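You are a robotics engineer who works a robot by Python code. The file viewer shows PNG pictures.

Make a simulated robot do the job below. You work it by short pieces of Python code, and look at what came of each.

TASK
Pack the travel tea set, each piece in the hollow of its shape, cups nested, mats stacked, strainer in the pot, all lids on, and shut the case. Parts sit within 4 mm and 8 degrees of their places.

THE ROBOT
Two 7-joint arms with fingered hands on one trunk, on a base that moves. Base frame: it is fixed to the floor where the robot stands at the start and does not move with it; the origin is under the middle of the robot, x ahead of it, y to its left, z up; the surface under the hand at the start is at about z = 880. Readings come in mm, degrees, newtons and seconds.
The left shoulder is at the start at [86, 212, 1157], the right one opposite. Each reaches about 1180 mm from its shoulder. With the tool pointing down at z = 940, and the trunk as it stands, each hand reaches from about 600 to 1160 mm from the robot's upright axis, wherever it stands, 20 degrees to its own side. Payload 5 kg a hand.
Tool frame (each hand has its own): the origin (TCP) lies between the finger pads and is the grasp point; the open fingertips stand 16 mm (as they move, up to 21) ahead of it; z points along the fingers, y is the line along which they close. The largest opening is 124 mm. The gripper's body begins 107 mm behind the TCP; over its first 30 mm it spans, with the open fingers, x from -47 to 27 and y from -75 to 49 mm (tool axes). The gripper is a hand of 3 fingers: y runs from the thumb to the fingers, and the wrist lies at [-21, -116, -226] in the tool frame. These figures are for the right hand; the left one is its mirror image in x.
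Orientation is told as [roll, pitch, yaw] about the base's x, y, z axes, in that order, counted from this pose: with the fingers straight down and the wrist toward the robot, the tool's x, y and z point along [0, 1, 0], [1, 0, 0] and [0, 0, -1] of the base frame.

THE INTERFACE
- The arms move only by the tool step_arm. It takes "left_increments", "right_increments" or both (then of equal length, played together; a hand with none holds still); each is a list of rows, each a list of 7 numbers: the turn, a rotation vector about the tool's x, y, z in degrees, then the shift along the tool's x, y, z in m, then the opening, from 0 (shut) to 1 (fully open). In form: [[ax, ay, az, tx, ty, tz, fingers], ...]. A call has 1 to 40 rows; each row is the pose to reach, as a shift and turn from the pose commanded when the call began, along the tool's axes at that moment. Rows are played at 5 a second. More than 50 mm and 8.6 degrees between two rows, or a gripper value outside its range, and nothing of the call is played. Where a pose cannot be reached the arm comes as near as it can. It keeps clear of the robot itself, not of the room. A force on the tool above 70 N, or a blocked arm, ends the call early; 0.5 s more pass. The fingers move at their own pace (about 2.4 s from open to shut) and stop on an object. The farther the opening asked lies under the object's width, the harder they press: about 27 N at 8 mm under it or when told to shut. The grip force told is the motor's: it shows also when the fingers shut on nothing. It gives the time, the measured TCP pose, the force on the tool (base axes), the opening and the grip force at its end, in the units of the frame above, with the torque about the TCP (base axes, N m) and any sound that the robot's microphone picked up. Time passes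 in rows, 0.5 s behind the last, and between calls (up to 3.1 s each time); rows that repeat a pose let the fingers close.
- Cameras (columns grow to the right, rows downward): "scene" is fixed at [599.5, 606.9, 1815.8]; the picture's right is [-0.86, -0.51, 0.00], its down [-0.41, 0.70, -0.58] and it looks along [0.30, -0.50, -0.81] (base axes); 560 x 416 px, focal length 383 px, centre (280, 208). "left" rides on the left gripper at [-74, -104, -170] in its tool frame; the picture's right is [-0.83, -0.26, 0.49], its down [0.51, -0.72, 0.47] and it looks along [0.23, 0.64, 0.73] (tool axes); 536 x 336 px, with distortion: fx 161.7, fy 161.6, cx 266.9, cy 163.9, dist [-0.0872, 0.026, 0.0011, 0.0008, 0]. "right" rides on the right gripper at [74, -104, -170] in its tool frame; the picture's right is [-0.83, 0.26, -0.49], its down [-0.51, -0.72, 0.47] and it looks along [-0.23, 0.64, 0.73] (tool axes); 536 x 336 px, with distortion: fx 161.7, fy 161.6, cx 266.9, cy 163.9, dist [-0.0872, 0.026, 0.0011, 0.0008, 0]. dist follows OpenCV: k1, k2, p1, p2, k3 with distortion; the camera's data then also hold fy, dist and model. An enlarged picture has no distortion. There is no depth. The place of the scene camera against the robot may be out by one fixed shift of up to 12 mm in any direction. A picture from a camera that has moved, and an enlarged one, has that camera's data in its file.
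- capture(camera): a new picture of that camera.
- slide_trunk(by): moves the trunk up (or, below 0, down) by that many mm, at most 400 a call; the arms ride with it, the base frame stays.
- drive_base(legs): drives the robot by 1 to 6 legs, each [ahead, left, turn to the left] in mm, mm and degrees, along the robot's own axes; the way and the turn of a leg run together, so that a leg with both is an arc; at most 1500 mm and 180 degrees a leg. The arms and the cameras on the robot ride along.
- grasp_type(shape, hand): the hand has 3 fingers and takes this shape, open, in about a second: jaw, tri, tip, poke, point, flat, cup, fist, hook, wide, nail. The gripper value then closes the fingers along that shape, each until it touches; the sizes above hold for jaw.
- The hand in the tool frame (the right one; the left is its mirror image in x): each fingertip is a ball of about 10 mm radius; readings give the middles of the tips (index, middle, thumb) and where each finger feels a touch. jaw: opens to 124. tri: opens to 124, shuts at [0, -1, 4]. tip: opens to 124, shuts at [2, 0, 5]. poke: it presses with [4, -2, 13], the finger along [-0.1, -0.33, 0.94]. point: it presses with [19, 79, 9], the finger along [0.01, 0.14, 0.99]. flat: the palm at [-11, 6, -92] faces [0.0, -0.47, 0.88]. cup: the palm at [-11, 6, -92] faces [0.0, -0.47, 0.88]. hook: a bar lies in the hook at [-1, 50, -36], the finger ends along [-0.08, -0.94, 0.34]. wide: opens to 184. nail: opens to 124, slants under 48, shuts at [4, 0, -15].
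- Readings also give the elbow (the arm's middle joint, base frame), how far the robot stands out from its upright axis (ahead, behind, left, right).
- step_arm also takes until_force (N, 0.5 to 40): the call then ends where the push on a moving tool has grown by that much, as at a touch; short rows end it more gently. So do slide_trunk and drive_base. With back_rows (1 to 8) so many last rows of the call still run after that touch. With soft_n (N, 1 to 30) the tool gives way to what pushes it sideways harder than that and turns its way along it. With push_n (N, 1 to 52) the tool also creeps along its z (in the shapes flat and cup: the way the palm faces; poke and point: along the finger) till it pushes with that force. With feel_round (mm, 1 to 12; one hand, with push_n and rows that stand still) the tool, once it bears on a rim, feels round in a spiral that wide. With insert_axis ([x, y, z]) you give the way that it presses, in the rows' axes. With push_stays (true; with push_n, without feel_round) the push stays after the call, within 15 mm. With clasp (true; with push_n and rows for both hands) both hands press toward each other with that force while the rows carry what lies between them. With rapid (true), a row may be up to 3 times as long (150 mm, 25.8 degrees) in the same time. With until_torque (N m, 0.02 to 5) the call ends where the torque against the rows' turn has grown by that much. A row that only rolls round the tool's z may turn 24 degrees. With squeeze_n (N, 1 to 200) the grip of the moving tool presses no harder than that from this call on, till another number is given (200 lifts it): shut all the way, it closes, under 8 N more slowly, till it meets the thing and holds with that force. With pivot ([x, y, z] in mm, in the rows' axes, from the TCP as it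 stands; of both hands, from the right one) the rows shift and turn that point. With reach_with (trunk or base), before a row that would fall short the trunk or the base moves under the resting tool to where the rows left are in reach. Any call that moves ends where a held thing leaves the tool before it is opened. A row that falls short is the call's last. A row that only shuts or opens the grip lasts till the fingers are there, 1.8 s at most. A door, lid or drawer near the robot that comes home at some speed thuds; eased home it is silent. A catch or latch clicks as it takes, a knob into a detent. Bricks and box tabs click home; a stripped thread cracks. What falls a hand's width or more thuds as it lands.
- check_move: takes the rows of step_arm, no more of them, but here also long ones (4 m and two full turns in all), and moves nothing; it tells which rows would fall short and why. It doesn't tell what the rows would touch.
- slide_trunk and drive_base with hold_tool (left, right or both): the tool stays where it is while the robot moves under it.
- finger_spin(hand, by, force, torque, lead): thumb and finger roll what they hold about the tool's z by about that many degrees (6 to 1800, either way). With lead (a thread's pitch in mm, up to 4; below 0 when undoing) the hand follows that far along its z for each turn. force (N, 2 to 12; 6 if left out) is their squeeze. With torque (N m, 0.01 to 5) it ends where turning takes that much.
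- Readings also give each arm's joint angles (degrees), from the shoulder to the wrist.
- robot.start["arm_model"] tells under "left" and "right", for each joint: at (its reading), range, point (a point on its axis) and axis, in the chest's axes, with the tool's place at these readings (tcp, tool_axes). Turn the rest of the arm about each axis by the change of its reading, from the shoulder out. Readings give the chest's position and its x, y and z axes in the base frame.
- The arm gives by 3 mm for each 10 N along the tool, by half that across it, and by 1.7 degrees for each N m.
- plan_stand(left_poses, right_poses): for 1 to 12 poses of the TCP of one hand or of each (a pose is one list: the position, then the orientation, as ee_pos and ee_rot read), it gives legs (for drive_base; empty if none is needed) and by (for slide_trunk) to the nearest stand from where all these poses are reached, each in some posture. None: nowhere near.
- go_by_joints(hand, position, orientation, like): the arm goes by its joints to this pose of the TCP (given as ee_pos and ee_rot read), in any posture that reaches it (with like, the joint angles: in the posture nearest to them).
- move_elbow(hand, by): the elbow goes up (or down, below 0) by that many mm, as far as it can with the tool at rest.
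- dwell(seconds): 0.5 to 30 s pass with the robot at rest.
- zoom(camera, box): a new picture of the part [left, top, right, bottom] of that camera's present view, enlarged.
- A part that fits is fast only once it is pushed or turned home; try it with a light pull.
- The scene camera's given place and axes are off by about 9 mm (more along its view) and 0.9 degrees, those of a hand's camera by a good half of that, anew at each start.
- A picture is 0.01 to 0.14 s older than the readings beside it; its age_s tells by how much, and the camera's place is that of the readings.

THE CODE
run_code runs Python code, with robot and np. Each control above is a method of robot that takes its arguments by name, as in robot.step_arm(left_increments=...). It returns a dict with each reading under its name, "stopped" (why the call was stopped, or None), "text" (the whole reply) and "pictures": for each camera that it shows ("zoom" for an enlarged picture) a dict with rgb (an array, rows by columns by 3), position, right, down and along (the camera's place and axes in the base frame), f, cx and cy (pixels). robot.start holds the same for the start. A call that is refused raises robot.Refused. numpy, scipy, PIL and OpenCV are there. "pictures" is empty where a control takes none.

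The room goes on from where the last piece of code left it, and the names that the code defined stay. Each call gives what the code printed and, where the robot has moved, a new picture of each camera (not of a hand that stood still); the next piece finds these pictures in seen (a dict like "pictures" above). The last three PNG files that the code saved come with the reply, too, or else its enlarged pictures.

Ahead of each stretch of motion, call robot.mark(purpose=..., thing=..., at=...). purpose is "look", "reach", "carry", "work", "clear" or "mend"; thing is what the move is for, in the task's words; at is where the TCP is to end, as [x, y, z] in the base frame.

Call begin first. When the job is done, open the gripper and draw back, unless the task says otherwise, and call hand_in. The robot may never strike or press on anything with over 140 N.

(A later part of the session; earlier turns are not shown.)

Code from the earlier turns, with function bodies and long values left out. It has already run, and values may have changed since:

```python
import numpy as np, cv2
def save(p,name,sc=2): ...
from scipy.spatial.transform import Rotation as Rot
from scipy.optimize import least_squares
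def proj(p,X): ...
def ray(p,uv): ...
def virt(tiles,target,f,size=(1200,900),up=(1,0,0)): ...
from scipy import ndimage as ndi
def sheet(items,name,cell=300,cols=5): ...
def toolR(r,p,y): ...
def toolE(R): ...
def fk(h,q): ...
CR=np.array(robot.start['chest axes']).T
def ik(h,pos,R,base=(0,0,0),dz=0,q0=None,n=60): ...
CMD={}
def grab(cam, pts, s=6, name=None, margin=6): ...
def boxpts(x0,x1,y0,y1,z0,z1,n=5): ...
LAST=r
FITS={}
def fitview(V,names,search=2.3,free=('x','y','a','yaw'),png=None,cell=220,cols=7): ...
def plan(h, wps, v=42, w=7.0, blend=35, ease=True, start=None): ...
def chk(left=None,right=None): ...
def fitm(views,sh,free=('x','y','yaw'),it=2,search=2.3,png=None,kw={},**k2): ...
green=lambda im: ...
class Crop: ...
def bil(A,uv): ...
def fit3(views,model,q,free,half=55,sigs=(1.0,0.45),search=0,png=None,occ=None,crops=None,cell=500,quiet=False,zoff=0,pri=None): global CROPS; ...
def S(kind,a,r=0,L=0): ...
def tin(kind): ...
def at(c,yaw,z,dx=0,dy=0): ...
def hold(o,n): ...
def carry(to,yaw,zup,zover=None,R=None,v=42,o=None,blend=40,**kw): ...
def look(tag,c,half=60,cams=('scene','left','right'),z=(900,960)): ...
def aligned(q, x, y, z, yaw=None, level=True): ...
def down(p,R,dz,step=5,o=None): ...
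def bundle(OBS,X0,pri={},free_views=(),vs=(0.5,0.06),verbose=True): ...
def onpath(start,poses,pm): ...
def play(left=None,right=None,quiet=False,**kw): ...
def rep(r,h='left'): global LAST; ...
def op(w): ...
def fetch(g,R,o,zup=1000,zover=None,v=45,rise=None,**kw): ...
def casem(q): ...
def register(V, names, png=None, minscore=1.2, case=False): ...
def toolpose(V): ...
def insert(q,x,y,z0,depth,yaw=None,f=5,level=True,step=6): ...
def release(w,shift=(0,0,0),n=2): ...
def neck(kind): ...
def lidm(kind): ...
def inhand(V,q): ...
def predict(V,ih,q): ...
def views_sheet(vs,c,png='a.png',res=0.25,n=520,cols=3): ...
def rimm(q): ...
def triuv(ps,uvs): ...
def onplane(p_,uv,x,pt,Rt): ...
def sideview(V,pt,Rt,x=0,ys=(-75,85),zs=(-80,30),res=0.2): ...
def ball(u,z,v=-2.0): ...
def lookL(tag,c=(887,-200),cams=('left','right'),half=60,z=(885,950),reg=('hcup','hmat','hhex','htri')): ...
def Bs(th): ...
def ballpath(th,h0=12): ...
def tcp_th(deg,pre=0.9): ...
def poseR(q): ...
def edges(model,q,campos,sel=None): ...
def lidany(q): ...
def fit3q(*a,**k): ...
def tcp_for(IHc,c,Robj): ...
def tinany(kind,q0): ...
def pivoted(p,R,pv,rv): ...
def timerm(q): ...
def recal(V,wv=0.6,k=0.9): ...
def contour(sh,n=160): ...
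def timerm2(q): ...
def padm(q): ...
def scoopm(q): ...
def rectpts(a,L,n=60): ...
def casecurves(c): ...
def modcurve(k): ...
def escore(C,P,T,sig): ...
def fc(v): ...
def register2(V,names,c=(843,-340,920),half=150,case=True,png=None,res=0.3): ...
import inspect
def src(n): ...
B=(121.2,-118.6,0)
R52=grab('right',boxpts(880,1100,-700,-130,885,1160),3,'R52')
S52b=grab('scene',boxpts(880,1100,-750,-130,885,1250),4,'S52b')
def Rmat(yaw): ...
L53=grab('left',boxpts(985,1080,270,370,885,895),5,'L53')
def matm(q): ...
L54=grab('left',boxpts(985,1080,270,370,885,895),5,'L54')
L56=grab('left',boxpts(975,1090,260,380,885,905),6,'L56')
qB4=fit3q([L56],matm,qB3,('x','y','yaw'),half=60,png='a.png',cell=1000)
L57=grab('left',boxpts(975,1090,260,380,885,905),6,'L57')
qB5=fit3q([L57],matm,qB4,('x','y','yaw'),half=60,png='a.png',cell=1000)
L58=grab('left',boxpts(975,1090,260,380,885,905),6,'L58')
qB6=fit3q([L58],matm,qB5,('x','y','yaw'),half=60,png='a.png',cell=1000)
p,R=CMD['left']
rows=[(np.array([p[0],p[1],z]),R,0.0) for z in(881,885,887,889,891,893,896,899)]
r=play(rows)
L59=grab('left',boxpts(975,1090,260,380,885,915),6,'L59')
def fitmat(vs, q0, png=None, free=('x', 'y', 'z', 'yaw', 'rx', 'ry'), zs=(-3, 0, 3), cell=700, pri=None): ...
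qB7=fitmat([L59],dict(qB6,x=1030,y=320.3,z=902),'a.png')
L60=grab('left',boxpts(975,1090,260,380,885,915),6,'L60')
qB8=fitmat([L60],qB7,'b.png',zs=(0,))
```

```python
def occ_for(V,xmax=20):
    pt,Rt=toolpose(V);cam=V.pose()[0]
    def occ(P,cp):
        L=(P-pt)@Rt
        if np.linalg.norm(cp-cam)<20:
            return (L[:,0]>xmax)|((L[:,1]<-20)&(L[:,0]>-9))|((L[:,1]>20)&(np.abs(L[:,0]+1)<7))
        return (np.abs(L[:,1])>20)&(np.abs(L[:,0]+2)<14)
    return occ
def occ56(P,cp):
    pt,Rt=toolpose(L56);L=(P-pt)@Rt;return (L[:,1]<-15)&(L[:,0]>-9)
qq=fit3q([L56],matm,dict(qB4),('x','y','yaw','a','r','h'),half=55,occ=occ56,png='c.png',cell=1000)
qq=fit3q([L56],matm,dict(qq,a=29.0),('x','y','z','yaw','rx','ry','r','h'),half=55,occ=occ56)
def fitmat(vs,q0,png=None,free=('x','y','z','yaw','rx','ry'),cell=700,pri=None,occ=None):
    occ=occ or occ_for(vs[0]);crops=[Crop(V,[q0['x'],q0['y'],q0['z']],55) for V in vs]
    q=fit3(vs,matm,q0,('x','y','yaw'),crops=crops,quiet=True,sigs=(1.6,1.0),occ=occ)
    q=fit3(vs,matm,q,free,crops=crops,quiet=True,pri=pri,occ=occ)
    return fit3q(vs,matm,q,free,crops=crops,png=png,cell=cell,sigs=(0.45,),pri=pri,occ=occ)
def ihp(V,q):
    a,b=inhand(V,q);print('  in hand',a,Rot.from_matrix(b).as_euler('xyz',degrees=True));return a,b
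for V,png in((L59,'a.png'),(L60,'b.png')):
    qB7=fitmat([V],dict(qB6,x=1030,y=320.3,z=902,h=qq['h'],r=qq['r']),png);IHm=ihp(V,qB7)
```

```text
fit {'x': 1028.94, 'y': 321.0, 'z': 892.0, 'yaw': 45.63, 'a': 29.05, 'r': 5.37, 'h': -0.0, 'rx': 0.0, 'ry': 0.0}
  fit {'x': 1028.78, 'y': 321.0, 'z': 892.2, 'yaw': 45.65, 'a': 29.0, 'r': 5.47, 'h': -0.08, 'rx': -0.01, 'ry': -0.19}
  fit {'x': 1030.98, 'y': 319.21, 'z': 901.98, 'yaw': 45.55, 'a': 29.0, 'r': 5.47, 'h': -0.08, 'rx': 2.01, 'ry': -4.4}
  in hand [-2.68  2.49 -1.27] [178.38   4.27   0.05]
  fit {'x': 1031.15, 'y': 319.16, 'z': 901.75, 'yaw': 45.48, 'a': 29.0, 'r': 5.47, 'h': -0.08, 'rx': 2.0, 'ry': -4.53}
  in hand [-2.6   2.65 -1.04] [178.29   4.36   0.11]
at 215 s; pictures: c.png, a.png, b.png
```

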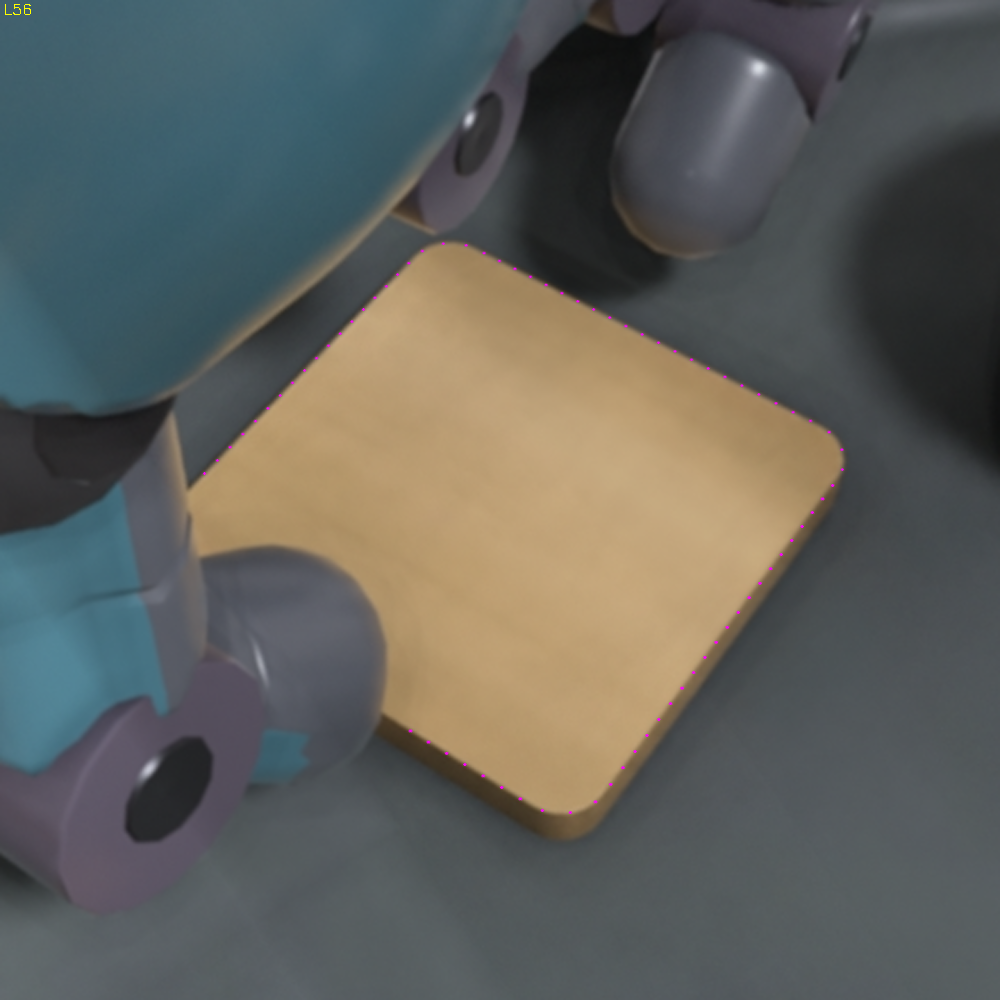

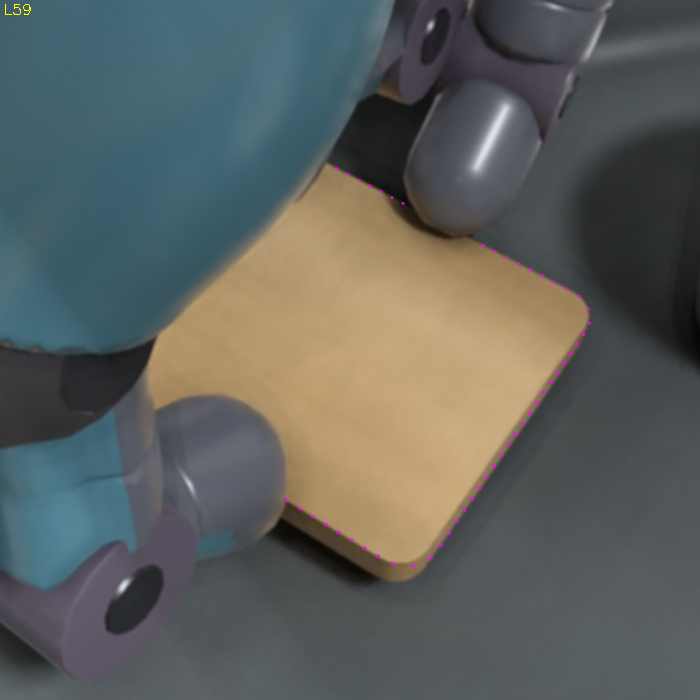

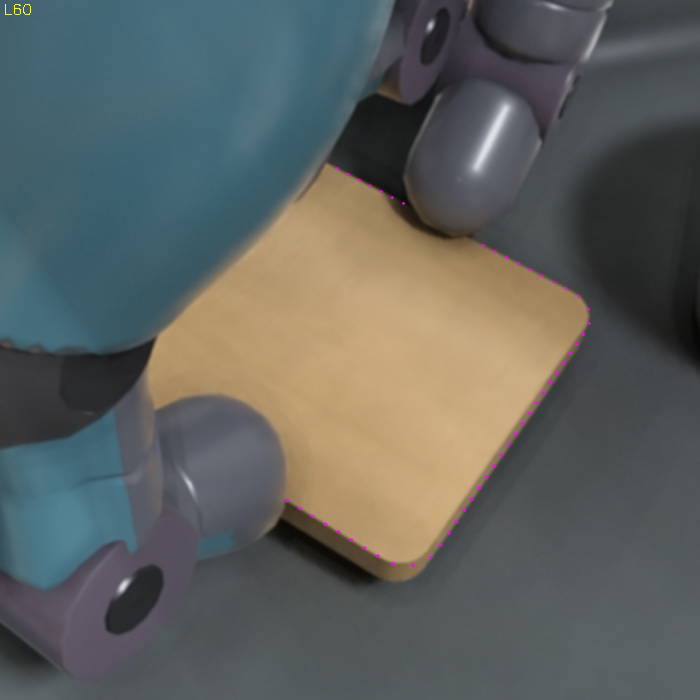

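```python
for V in (L53,L54,L56,L57,L59,L60):
    print(V.name,toolpose(V)[0]-V.rd['left_ee_pos'],toolE(toolpose(V)[1])-V.rd['left_ee_rot'],V.d)
def edgefit(vs,model,q,free,occ=None,pri=None,rng=(1.5,0.8,0.5),png=None,cell=700,half=55,zoff=0,feat=None,minG=3.0,crops=None):
    # signed edge search along normals + least squares; feat maps rgb to a value that is higher inside the piece
    feat=feat or (lambda a:a[...,0]-a[...,2]);q=dict(q);crops=crops or [Crop(V,[q['x'],q['y'],q['z']+zoff],half) for V in vs]
    F=[ndi.gaussian_filter(feat(C.p['rgb'].astype(np.float32)),1.0) for C in crops];mm=2*half/crops[0].p['rgb'].shape[0]
    for w in rng:
        obs=[]
        for C,f in zip(crops,F):
            P,T,k=edges(model,q,C.p['position'])
            if occ is not None: k=k.copy();k[np.where(k)[0][occ(P,C.p['position'])]]=False
            P,T,_=edges(model,q,C.p['position'],k);uv=C.pr(P);t=C.pr(P+T*.1)-uv;t/=np.linalg.norm(t,axis=1,keepdims=True)+1e-9;n=np.c_[t[:,1],-t[:,0]]
            cen=C.pr(np.array([[q['x'],q['y'],q['z']+zoff]]));n*=np.sign(((uv-cen)*n).sum(1))[:,None]
            s=np.arange(-w/mm-1,w/mm+1.01,.25);X=uv[:,None]+s[None,:,None]*n[:,None]
            g=-np.gradient(ndi.map_coordinates(f,[X[...,1],X[...,0]],order=3,mode='nearest'),s,axis=1)/mm
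            pk=(g[:,1:-1]>g[:,:-2])&(g[:,1:-1]>=g[:,2:]);sc=np.where(pk,g[:,1:-1]*np.exp(-.5*(s[1:-1]*mm/w)**2),0);j=sc.argmax(1)+1;G=g[np.arange(len(j)),j];ok=(sc.max(1)>0)&(G>minG)
            obs.append((C,k,uv+s[j][:,None]*n,n,ok*np.minimum(1,G/25)**.5))
        def res(v):
            qq={**q,**dict(zip(free,v))};o=[((C.pr(edges(model,qq,C.p['position'],k)[0])-u)*n).sum(1)*mm*wt/0.25 for C,k,u,n,wt in obs]
            if pri: o.append(np.atleast_1d(pri(qq)) if callable(pri) else np.array([(qq[k]-a)/b for k,(a,b) in pri.items()]))
            return np.concatenate(o)
        o=least_squares(res,[q[k] for k in free],loss='cauchy',f_scale=1.0);q.update(zip(free,map(float,o.x)))
    sd=np.sqrt(np.diag(np.linalg.pinv(o.jac.T@o.jac)))
    print('  efit',{k:round(q[k],2) for k in free},'sd',sd.round(2),'rms',round(float(np.sqrt(np.mean(np.minimum(o.fun**2,9)))*.25),2),'n',[int((x[4]>0).sum()) for x in obs])
    if png:
        it=[]
        for C,k,u,n,wt in obs:
            im=cv2.resize(C.p['rgb'],(cell,cell),interpolation=cv2.INTER_CUBIC);s=cell/C.p['rgb'].shape[0]
            for a in (C.pr(edges(model,q,C.p['position'],k)[0])+.5)*s-.5: cv2.circle(im,(int(round(a[0]*16)),int(round(a[1]*16))),14,(255,0,255),-1,cv2.LINE_AA,4)
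            it.append((C.V.name,im))
        sheet(it,png,cell,min(3,len(it)))
    return q
qq=edgefit([L56],matm,dict(qB4,h=5.7,r=5.45),('x','y','z','yaw','rx','ry','h','r'),occ=occ56,png='c.png',cell=900)
for V,png in((L59,'a.png'),(L60,None)):
    qB7=edgefit([V],matm,dict(qB6,x=1029.5,y=320.3,z=903,h=qq['h'],r=qq['r']),('x','y','z','yaw','rx','ry'),occ=occ_for(V),png=png,cell=900,rng=(2.5,1.2,.7,.5));IHm=ihp(V,qB7)
```

```text
L53 [-1.61  0.02  1.6 ] [ 0.24 -0.08  0.23] [0. 0. 0. 0. 0. 0.]
L54 [-1.07 -0.16 -0.68] [ 0.2  -0.02  0.14] [0. 0. 0. 0. 0. 0.]
L56 [-1.54  1.25  1.37] [0.29 0.03 0.05] [0. 0. 0. 0. 0. 0.]
L57 [-0.32 -0.09 -0.54] [ 0.27 -0.05  0.08] [0. 0. 0. 0. 0. 0.]
L59 [-0.73  0.57  2.92] [ 0.34 -0.02  0.14] [0. 0. 0. 0. 0. 0.]
L60 [-0.73  0.57  2.92] [ 0.34 -0.02  0.14] [0. 0. 0. 0. 0. 0.]
  efit {'x': 1028.72, 'y': 321.04, 'z': 892.35, 'yaw': 45.71, 'rx': 0.1, 'ry': -0.16, 'h': 5.58, 'r': 5.25} sd [0.3  0.1  0.43 0.12 0.21 0.3  0.22 0.3 ] rms 0.05 n [107]
  efit {'x': 1028.06, 'y': 321.06, 'z': 907.67, 'yaw': 45.33, 'rx': 4.04, 'ry': -2.21} sd [1.03 0.42 1.72 0.26 0.84 0.57] rms 0.05 n [62]
  in hand [-3.37 -0.88 -6.97] [-178.62    4.19    0.38]
  efit {'x': 1028.24, 'y': 320.99, 'z': 907.37, 'yaw': 45.31, 'rx': 3.88, 'ry': -2.27} sd [1.02 0.42 1.71 0.26 0.85 0.57] rms 0.04 n [62]
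  in hand [-3.3  -0.71 -6.67] [-178.77    4.11    0.4 ]
at 215 s; pictures: c.png, a.png
```

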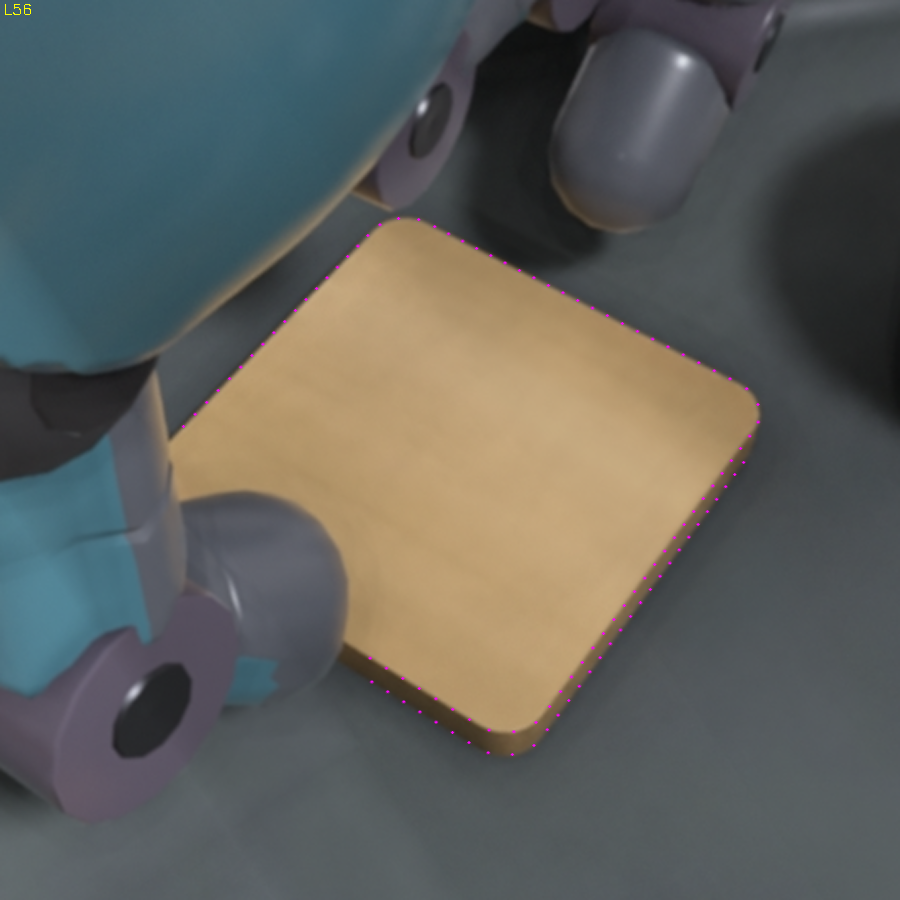

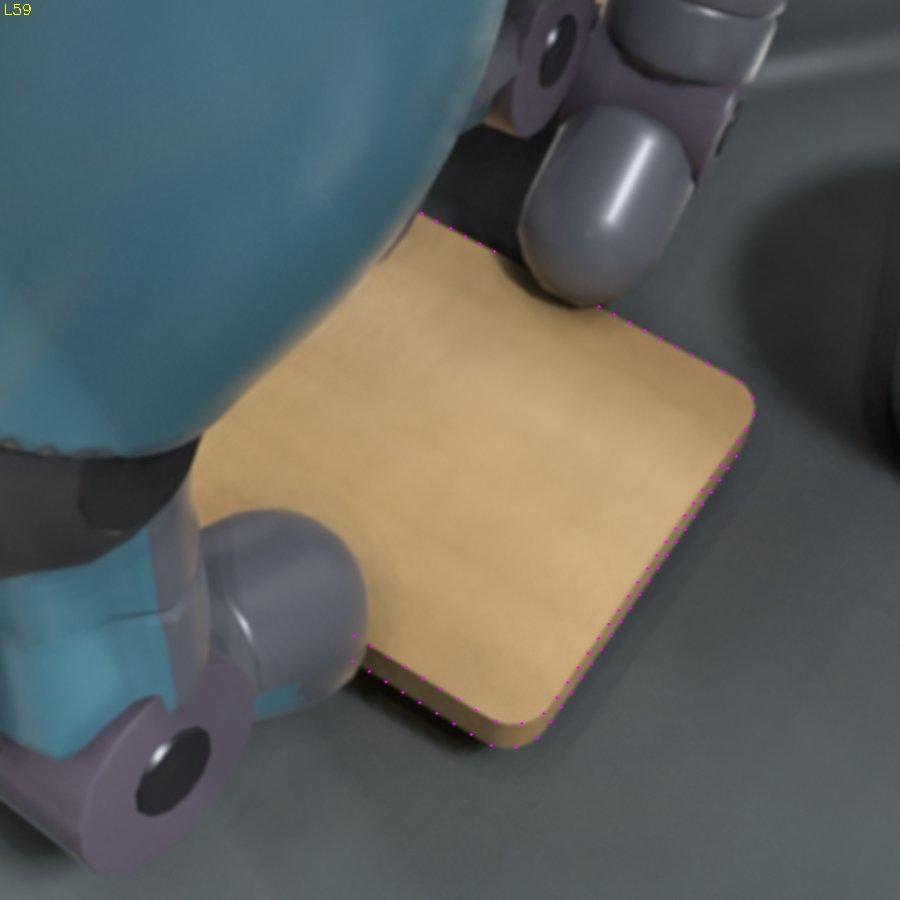

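```python
pt,Rt=CMD['left'];wr=pt+Rt@[21,-116,-226];print('wrist',wr)
S60=grab('scene',boxpts(wr[0]-150,wr[0]+130,wr[1]-150,wr[1]+150,wr[2]-200,wr[2]+80),5,'S60')
D=np.linalg.norm(S60.pose()[0]-wr);vv=virt(S60.T(),wr,D/0.35,(1100,1100),up=(0,0,1));im=vv['rgb'].copy()
def P2(X): return tuple(int(round(a)) for a in proj(vv,np.array([X]))[0])
for z in(-107,-150,-180,-226):
    yy=-116*(z+107)/(-119)
    for x in range(-80,101,20):
        u=P2(pt+Rt@[x,yy,z]);cv2.circle(im,u,3,(255,255,0),-1);cv2.putText(im,str(x),(u[0]+4,u[1]),0,0.4,(255,0,0),1)
save(im,'a.png',1)
Rg=poseR(dict(yaw=0.5,rx=-8));pe,Re=tcp_for(IHm,(889.5,-378.8,917),Rg);print(pe,toolE(Re),'wrist',pe+Re@[21,-116,-226])
qq_,err,mg,Wp=ik('left',pe,Re,B,q0=np.array(LAST['left_joint angles']));print(qq_,err,Wp[3:])
# the case lid's top front edge, from the scene and right cameras
save(virt(S52b.T(),(985,-290,1135),3000,(1100,1100),up=(0,0,1))['rgb'],'b.png',1)
```

```text
wrist [ 962.57  418.36 1125.  ]
[ 892.32 -380.56  910.31] [ -4.25  -9.2  -89.09] wrist [ 927.61 -229.69 1112.71]
[111.09   8.99 -77.09  71.03 103.72 -58.79 -34.52] 1.4053367629984967e-13 [[ 677.46  133.11 1070.52]
 [ 778.42   28.16 1077.91]
 [ 927.89 -230.05 1112.26]
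 [ 925.26 -269.75 1074.34]]
at 215 s; pictures: a.png, b.png
```

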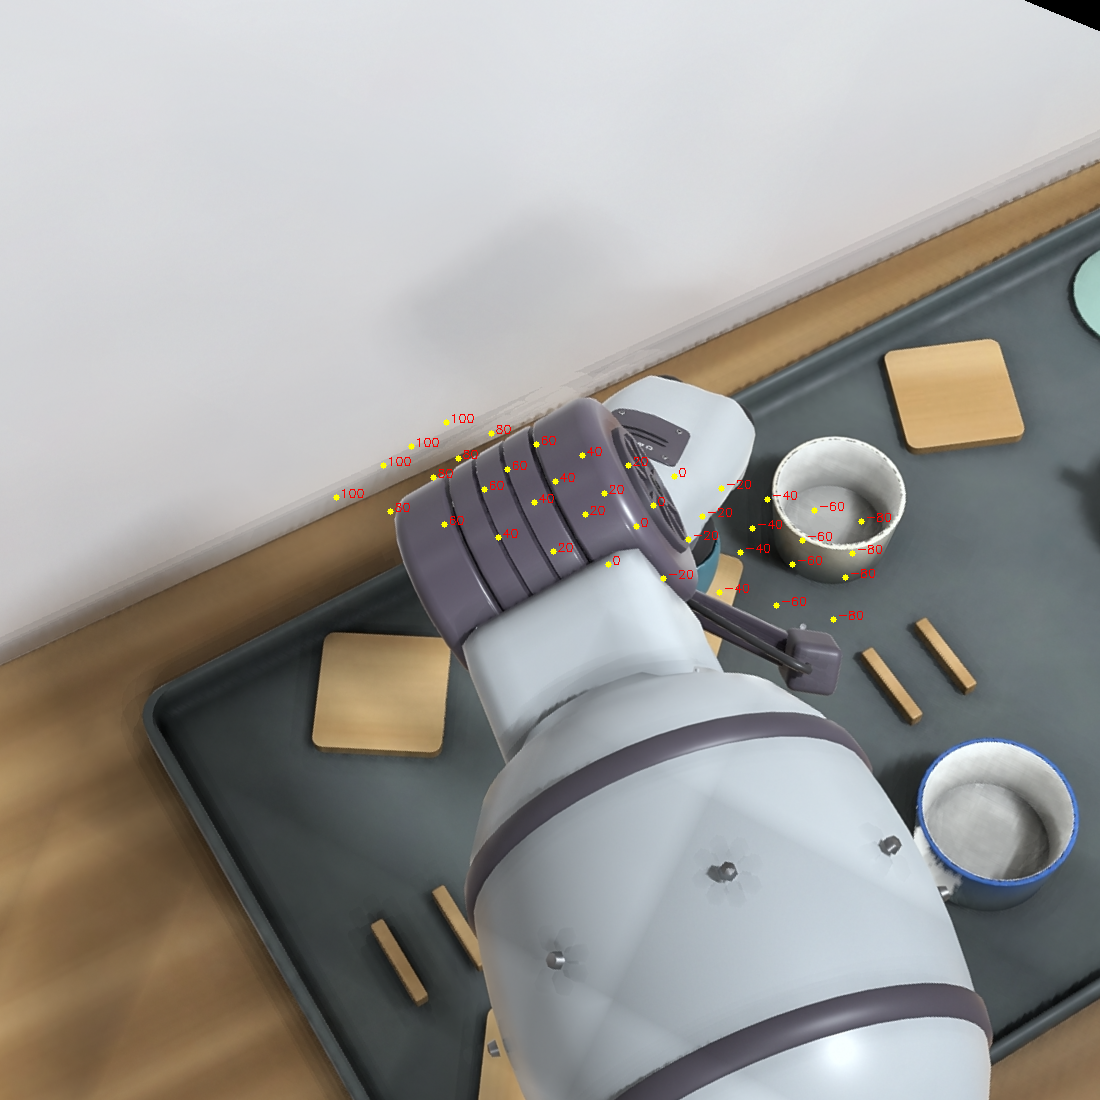

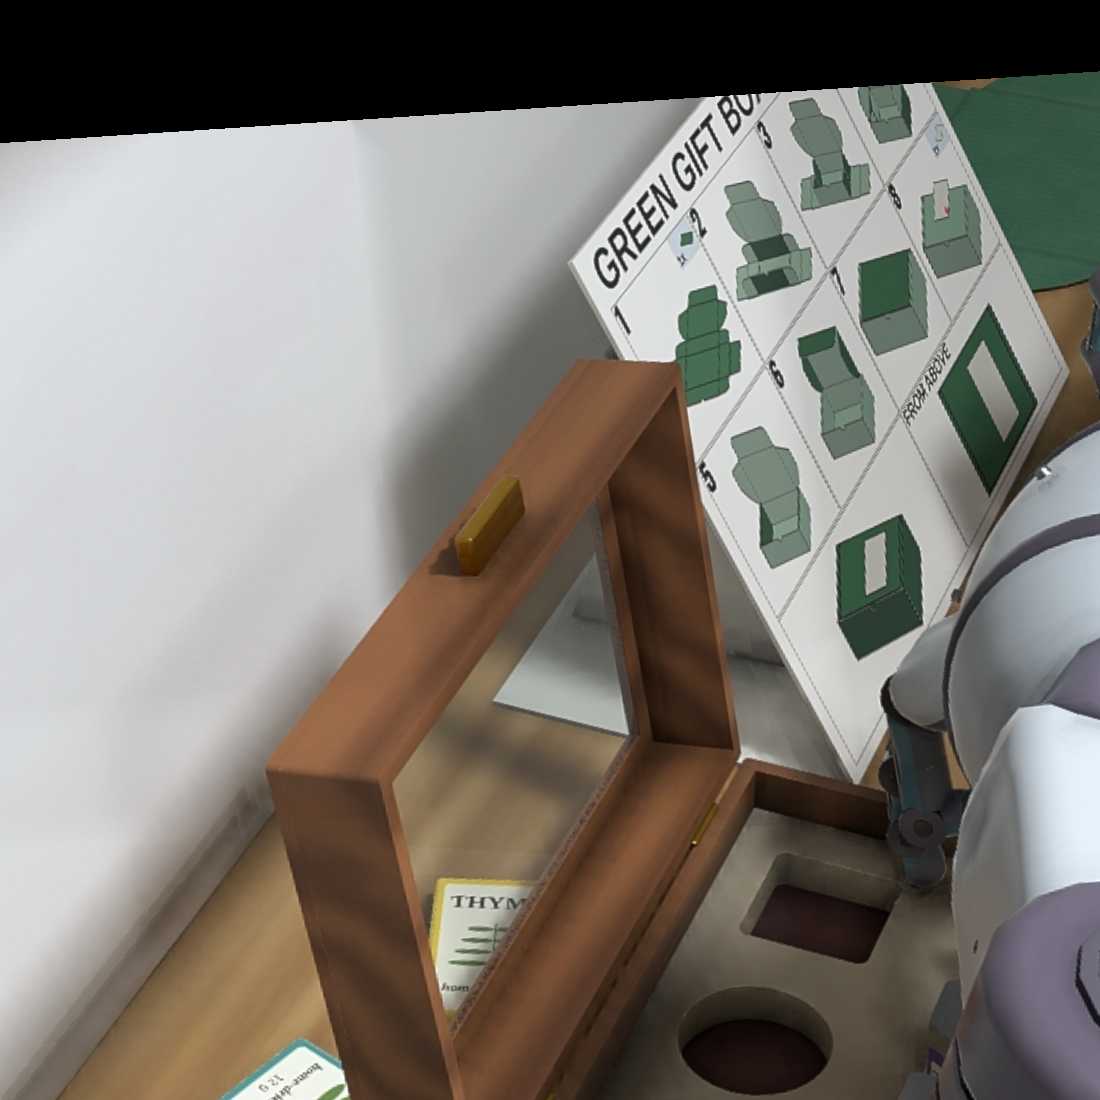

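```python
vb=virt(S52b.T(),(985,-290,1135),3000,(1100,1100),up=(0,0,1))
def onY(v,uv,y):
    d=ray(v,np.array([uv],float))[0];return v['position']+d*(y-v['position'][1])/d[1]
for nm,uv,y in(('TLfront',(379,783),-130.8),('TLback',(267,769),-130.3),('TRfront',(680,363),-440.8),('TRback',(580,359),-440.3),('BRfront',(741,751),-441.2)):
    print(nm,onY(vb,uv,y))
vr=virt(R52.T(),(960,-430,1020),500,(1200,900),up=(0,0,1))
for nm,uv,y in(('TRfront',(626,315),-440.8),('TRback',(657,316),-440.3),('BRfront',(603,536),-441.2),('BRback',(630,523),-440.7)):
    print('R',nm,onY(vr,uv,y))
def housing_gap(p,R,q0=None):
    qq_,err,mg,Wp=ik('left',p,R,B,q0=np.array(LAST['left_joint angles']) if q0 is None else q0)
    f=Wp[5]-Wp[4];f/=np.linalg.norm(f);_,_,P,A=fk('left',qq_);a=CR@A[5]
    n=np.array([np.cos(np.radians(10)),0,-np.sin(np.radians(10))]);c=abs(a@n);ext=44*c+43*np.sqrt(1-c*c)-2
    return -(Wp[5]-[948,0,930])@n-ext,Wp[5],a
for roll in(-4.2,-2,0,2):
    R=toolR(0,0,0);Rg=poseR(dict(yaw=0.5,rx=-8,ry=-(roll+4.2)));pe,Re=tcp_for(IHm,(889.5,-378.8,917),Rg);print(roll,toolE(Re),housing_gap(pe,Re))
```

```text
TLfront [ 983.99 -130.8  1136.26]
TLback [1028.74 -130.3  1129.03]
TRfront [ 987.19 -440.8  1136.8 ]
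TRback [1033.8  -440.3  1128.23]
BRfront [ 951.43 -441.2   932.99]
R TRfront [ 981.05 -440.8  1139.24]
R TRback [1030.71 -440.3  1130.5 ]
R BRfront [ 950.27 -441.2   934.92]
R BRback [ 997.01 -440.7   924.24]
-4.2 [ -4.25  -9.2  -89.09] (np.float64(-6.338272902188805), array([ 927.89, -230.05, 1112.26]), array([-0.79, -0.4 ,  0.47]))
-2 [ -2.02  -9.23 -89.45] (np.float64(1.739984662416127), array([ 920.36, -230.05, 1113.59]), array([-0.81, -0.39,  0.43]))
0 [  0.01  -9.24 -89.77] (np.float64(9.111575394722038), array([ 913.48, -230.05, 1114.55]), array([-0.83, -0.39,  0.4 ]))
2 [  2.03  -9.24 -90.1 ] (np.float64(16.496458623258256), array([ 906.58, -230.05, 1115.27]), array([-0.85, -0.38,  0.37]))
at 215 s; pictures: none, as the robot has not moved
```

```python
Rg=poseR(dict(yaw=0.5,rx=-8,ry=-4.2));pe,Re=tcp_for(IHm,(889.5,-378.6,940),Rg);print(pe,toolE(Re))
p,R=CMD['left']
rows=plan('left',[((p[0],p[1],972),None),((872,-60,985),toolR(0,-5,-78)),((884,-375,975),Re),(pe,Re)],v=42,blend=45)
print(len(rows));chk(rows)
robot.mark(purpose='carry',thing='mat',at=list(map(float,pe-[0,0,25])))
r=play(rows)
L61=look('61',(889,-379),half=75,cams=('left','right'),z=(900,960))
for V in L61: register2(V,['hcup','hmat','hpot'])
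q61=predict(L61[0],IHm,qB7)
q61=edgefit(L61,matm,q61,('x','y','z','yaw','rx','ry'),occ=occ_for(L61[0]),png='a.png',cell=750,half=75,rng=(2.5,1.2,.7,.5));ihp(L61[0],q61)
```

```text
[ 892.81 -380.36  933.53] [  0.01  -9.24 -89.77]
22
every row is in reach
left fingertips at the last pose, as now bent (base frame): [[890.0, -412.0, 951.0], [906.0, -366.0, 999.0], [890.0, -343.0, 942.0]]
t 219.8 stopped: None
  ee_pos [891.9, -380.4, 936.4];  ee_rot [-0.4, -9.3, -89.8];  ft_force [-0.5, -0.2, -0.6];  wrist_torque [0.01, 0.01, -0.02];  gripper_width 51.9;  grasp_force 24.5;  fingertips [[-3.6, 34.3, -11.0], [12.5, -2.9, -69.4], [-2.8, -35.3, -13.1]];  touch [[2.1, 28.6, -2.0], None, [3.1, -28.4, -1.2]];  joint angles [120.0, 10.9, -88.1, 74.2, 112.4, -50.3, -35.6];  elbow [682.0, 148.3, 1138.6];
  cmd [ 892.81 -380.36  933.53] [  0.01  -9.24 -89.77] meas-cmd [-0.91 -0.04  2.87]
L61 reg2 [-1.31  0.63  1.49 -0.    0.01  0.03]
R61 reg2 [-0.15  0.5  -0.3  -0.04  0.   -0.02]
  predicted [ 889.65 -378.87  942.38] [-8.21 -4.02 -0.05]
code114:17: RuntimeWarning: invalid value encountered in sqrt
  obs.append((C,k,uv+s[j][:,None]*n,n,ok*np.minimum(1,G/25)**.5))
Traceback (most recent call last):
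  File "code117", line 10, in <module>
    q61=edgefit(L61,matm,q61,('x','y','z','yaw','rx','ry'),occ=occ_for(L61[0]),png='a.png',cell=750,half=75,rng=(2.5,1.2,.7,.5));ihp(L61[0],q61)
  File "code114", line 22, in edgefit
    o=least_squares(res,[q[k] for k in free],loss='cauchy',f_scale=1.0);q.update(zip(free,map(float,o.x)))
ValueError: Residuals are not finite in the initial point.
at 220 s; pictures: scene, left, 1316_zoom.png, 1317_zoom.png, 1318_zoom.png
```

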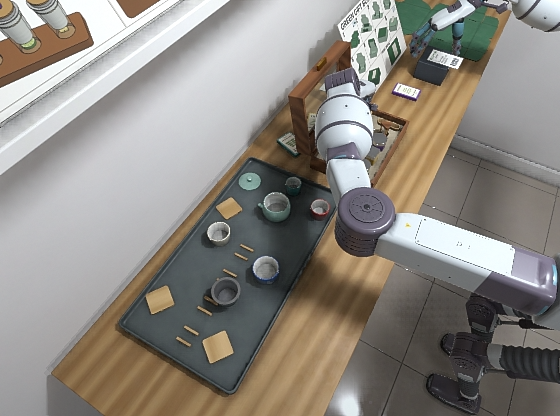

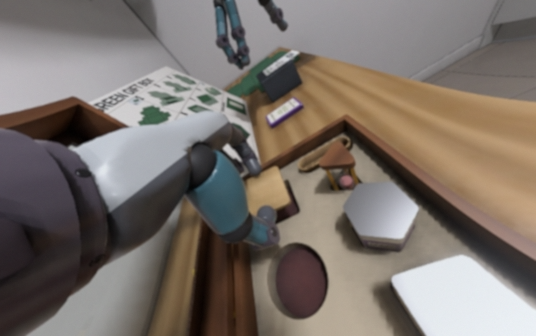

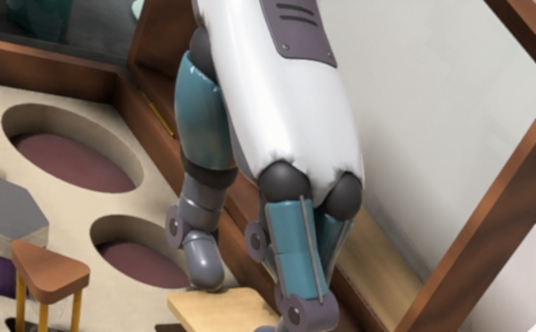

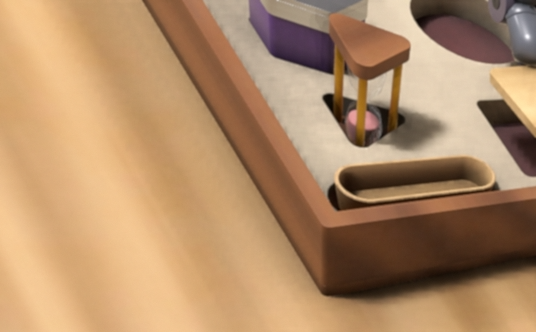

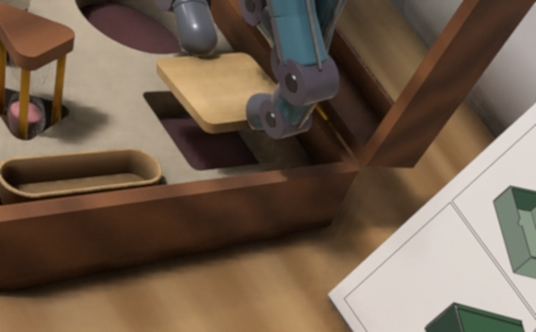

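```python
s_=inspect.getsource(edgefit).replace("ok*np.minimum(1,G/25)**.5","ok*np.clip(G/25,0,1)**.5");exec(s_);EDGEFIT_SRC=s_
def occ_for(V,xmax=20):
    pt,Rt=toolpose(V);cam=V.pose()[0]
    def occ(P,cp):
        L=(P-pt)@Rt
        if np.linalg.norm(cp-cam)<20:
            return (L[:,0]>xmax)|((L[:,1]<-20)&(L[:,0]>-9))|((L[:,1]>20)&(np.abs(L[:,0]+1)<7))
        return ((L[:,1]>-5)&(L[:,0]>-14))|((L[:,1]<-20)&(np.abs(L[:,0]+1)<9))
    return occ
q61=predict(L61[0],IHm,qB7)
q61=edgefit(L61,matm,q61,('x','y','z','yaw','rx','ry'),occ=occ_for(L61[0]),png='a.png',cell=780,half=65,rng=(2.0,1.2,.7,.5));IHm2=ihp(L61[0],q61)
for V in L61: _=edgefit([V],matm,q61,('x','y','yaw'),occ=occ_for(L61[0]),half=65,rng=(1.0,.5))
fitview(L61[0],['hmat','hcup','hpot'],png='b.png',cell=400,cols=3);fitview(L61[1],['hmat','hcup','hpot'],png='c.png',cell=400,cols=3)
for V in L61:
    for k in('hmat','hcup'): f=FITS[(V.name,k)];print(V.name,k,[round(float(f[j]),2) for j in('x','y','a','yaw','score')])
```

```text
predicted [ 889.65 -378.87  942.38] [-8.21 -4.02 -0.05]
  efit {'x': 888.61, 'y': -377.47, 'z': 943.93, 'yaw': 0.18, 'rx': -7.1, 'ry': -5.19} sd [0.08 0.13 0.19 0.23 0.25 0.43] rms 0.06 n [59, 14]
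  in hand [-4.33 -1.84 -8.43] [-177.65    5.22    0.93]
  efit {'x': 888.6, 'y': -377.48, 'yaw': 0.17} sd [0.05 0.07 0.17] rms 0.1 n [60]
  efit {'x': 890.0, 'y': -377.18, 'yaw': 0.93} sd [0.17 0.22 0.57] rms 0.06 n [29]
L61 hmat [889.76, -378.73, 30.03, 0.65, 1.33]
L61 hcup [888.52, -286.74, 32.97, 0.0, 1.89]
R61 hmat [889.18, -378.89, 29.54, 0.23, 1.19]
R61 hcup [888.66, -286.71, 32.82, 0.0, 1.65]
at 220 s; pictures: a.png, b.png, c.png
```

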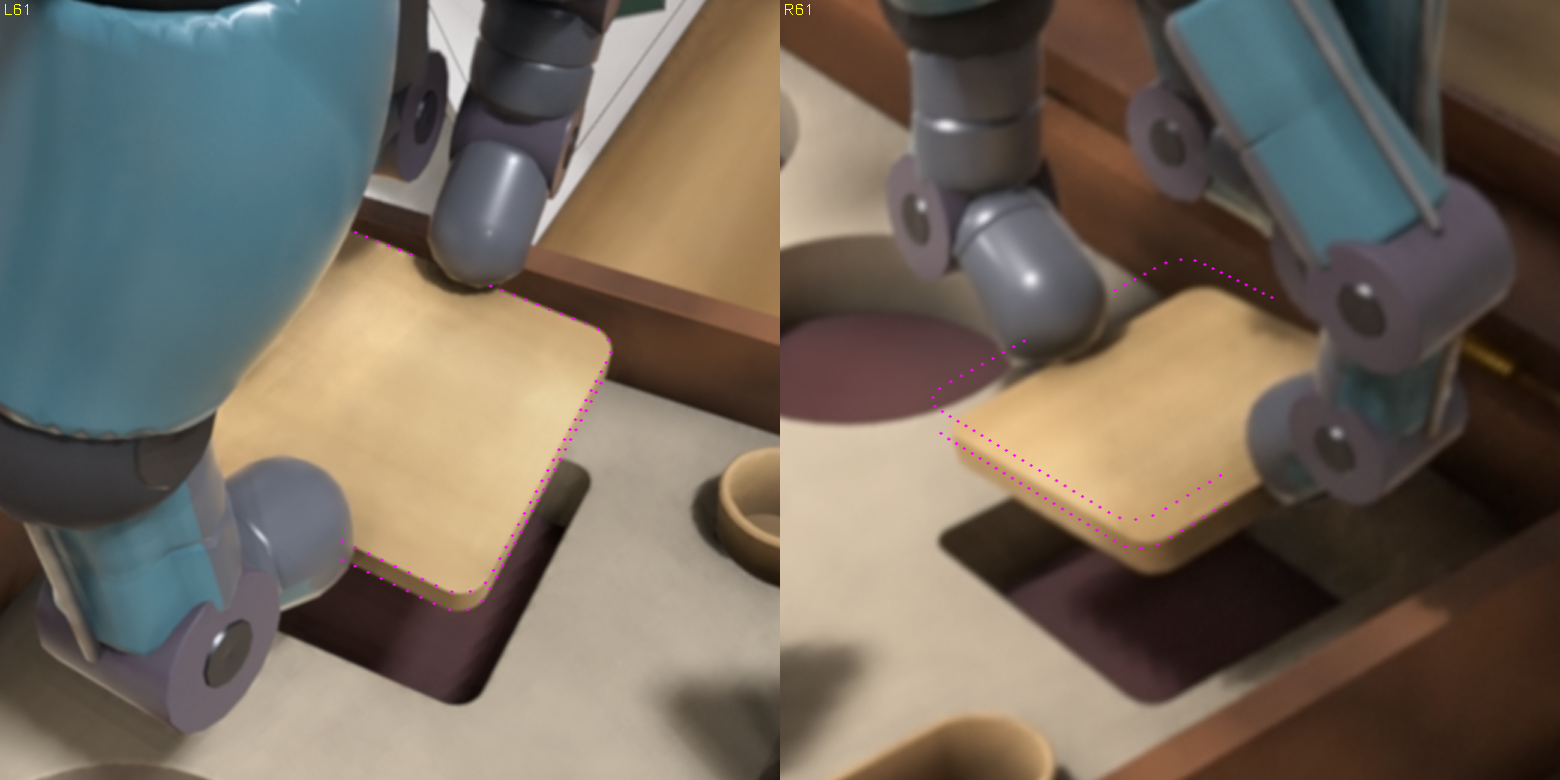

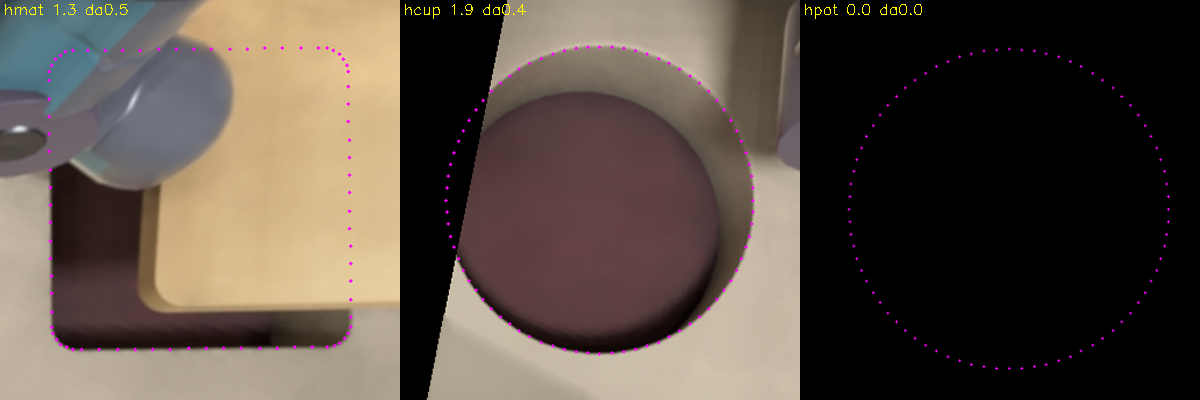

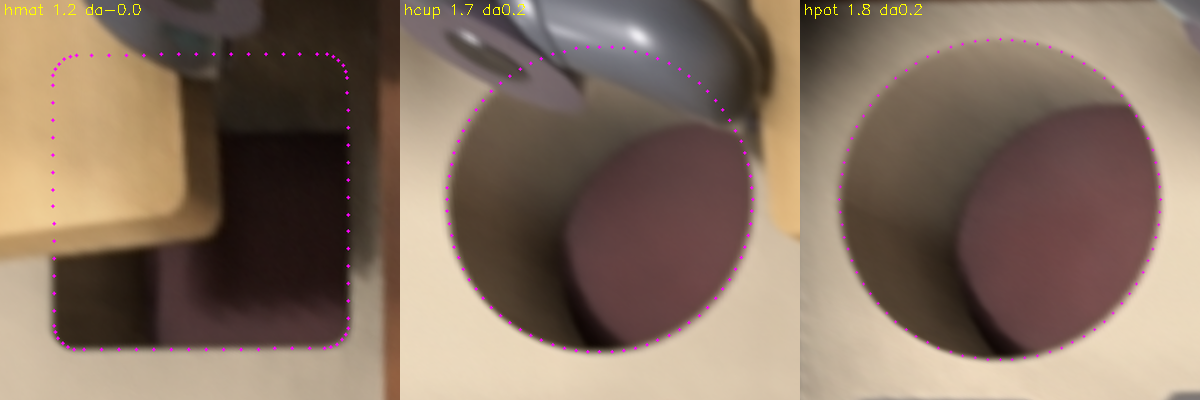

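```python
def along(V,q,dz):
    d=np.array([q['x'],q['y'],q['z']])-V.pose()[0];d/=d[2];return dict(q,x=q['x']+d[0]*dz,y=q['y']+d[1]*dz,z=q['z']+dz)
q61b=edgefit(L61,matm,along(L61[0],q61,-3.7),('x','y','z','yaw','rx','ry'),occ=occ_for(L61[0]),half=65,rng=(1.5,1.0,.6))
q61b=edgefit(L61,matm,q61b,('x','y','z','yaw','rx','ry','a','h','r'),occ=occ_for(L61[0]),png='a.png',cell=780,half=65,rng=(1.0,.6,.5));IHm2=ihp(L61[0],q61b)
pt,Rt=toolpose(L61[0]);print(pt,toolE(Rt))
c=np.array([888,-405,950.]);PVs=[virt(V.T(),c,np.linalg.norm(V.pose()[0]-c)/0.12,(780,780),up=(0,0,1)) for V in L61]
sheet([(V.name,v['rgb']) for V,v in zip(L61,PVs)],'b.png',780,2)
```

```text
efit {'x': 889.45, 'y': -380.85, 'z': 939.99, 'yaw': -0.64, 'rx': -8.9, 'ry': -5.3} sd [0.07 0.06 0.06 0.17 0.13 0.16] rms 0.23 n [73, 86]
  efit {'x': 889.65, 'y': -380.85, 'z': 940.08, 'yaw': -0.37, 'rx': -9.01, 'ry': -5.07, 'a': 29.05, 'h': 6.04, 'r': 5.44} sd [0.08 0.06 0.06 0.18 0.12 0.19 0.06 0.14 0.32] rms 0.17 n [63, 85]
  in hand [-3.3   0.87 -4.07] [-179.51    5.09    1.46]
[ 892.94 -380.64  935.91] [ -0.14  -9.43 -89.74]
at 220 s; pictures: a.png, b.png
```

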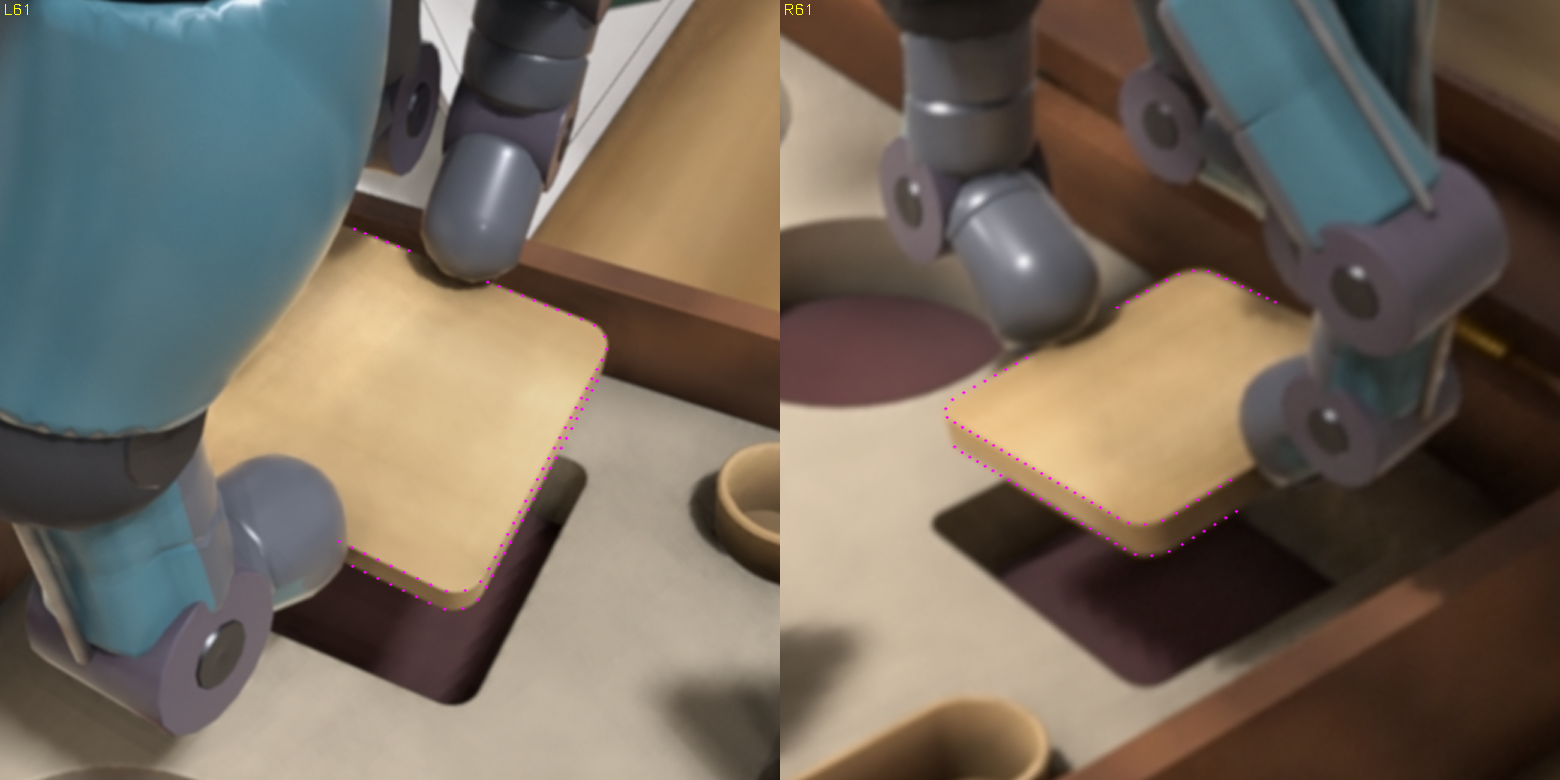

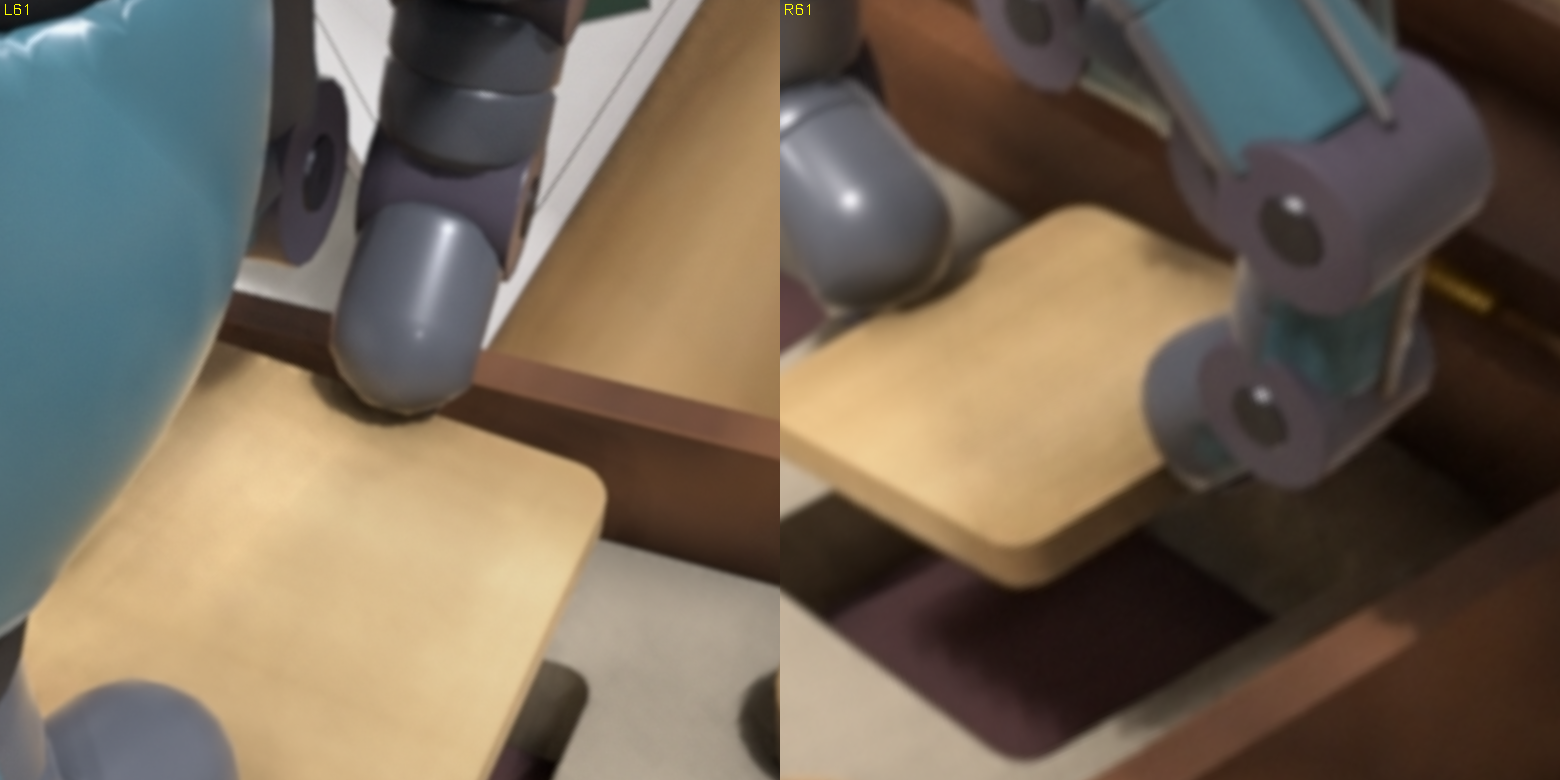

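```python
for V in L61: _=edgefit([V],matm,q61b,('x','y','yaw'),occ=occ_for(L61[0]),half=65,rng=(.8,.5))
def tri2(vs,uvs):
    A=np.zeros((3,3));b=np.zeros(3)
    for v,uv in zip(vs,uvs):
        d=ray(v,np.array([uv],float))[0];d/=np.linalg.norm(d);M=np.eye(3)-np.outer(d,d);A+=M;b+=M@v['position']
    X=np.linalg.solve(A,b);return X,[np.linalg.norm(proj(v,X[None])[0]-uv) for v,uv in zip(vs,uvs)]
X,e=tri2(PVs,[(532,207),(480,413)]);print('index DIP disc',X,e,'tool',Rt.T@(X-pt))
def onX(v,uv,x):
    d=ray(v,np.array([uv],float))[0];return v['position']+d*(x-v['position'][0])/d[0]
for nm,uv in(('rim bottom',(505,488)),('rim right',(545,435)),('rim left',(417,378)),('rim top',(455,343)),('PIP',(511,231)),('PIP bottom',(545,312)),('PIP right',(588,255))):
    Xr=onX(PVs[1],uv,X[0]);print(nm,Xr,Rt.T@(Xr-pt),np.linalg.norm(Xr-X))
```

```text
efit {'x': 889.75, 'y': -380.81, 'yaw': -0.11} sd [0.06 0.07 0.18] rms 0.09 n [60]
  efit {'x': 889.51, 'y': -380.84, 'yaw': -0.57} sd [0.08 0.08 0.23] rms 0.13 n [83]
index DIP disc [ 879.43 -429.34  963.94] [np.float64(1.5062219574145301), np.float64(1.647194166113542)] tool [-13.78  52.57 -19.66]
rim bottom [ 879.43 -433.81  955.98] [-13.78  55.68 -11.08] 9.127740942123015
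rim right [ 879.43 -439.95  966.87] [-13.83  63.51 -20.81] 11.008455597184572
rim left [ 879.43 -419.02  963.46] [-13.73  42.31 -20.87] 10.32633221127983
rim top [ 879.43 -425.28  971.66] [-13.78  49.83 -27.94] 8.724702907903364
PIP [ 879.43 -433.86  991.01] [-13.86  61.46 -45.62] 27.438846221976142
PIP bottom [ 879.43 -439.39  983.2 ] [-13.87  65.64 -37.01] 21.723501312672365
PIP right [ 879.43 -445.56  993.73] [-13.92  73.45 -46.39] 33.92368423986456
at 220 s; pictures: none, as the robot has not moved
```

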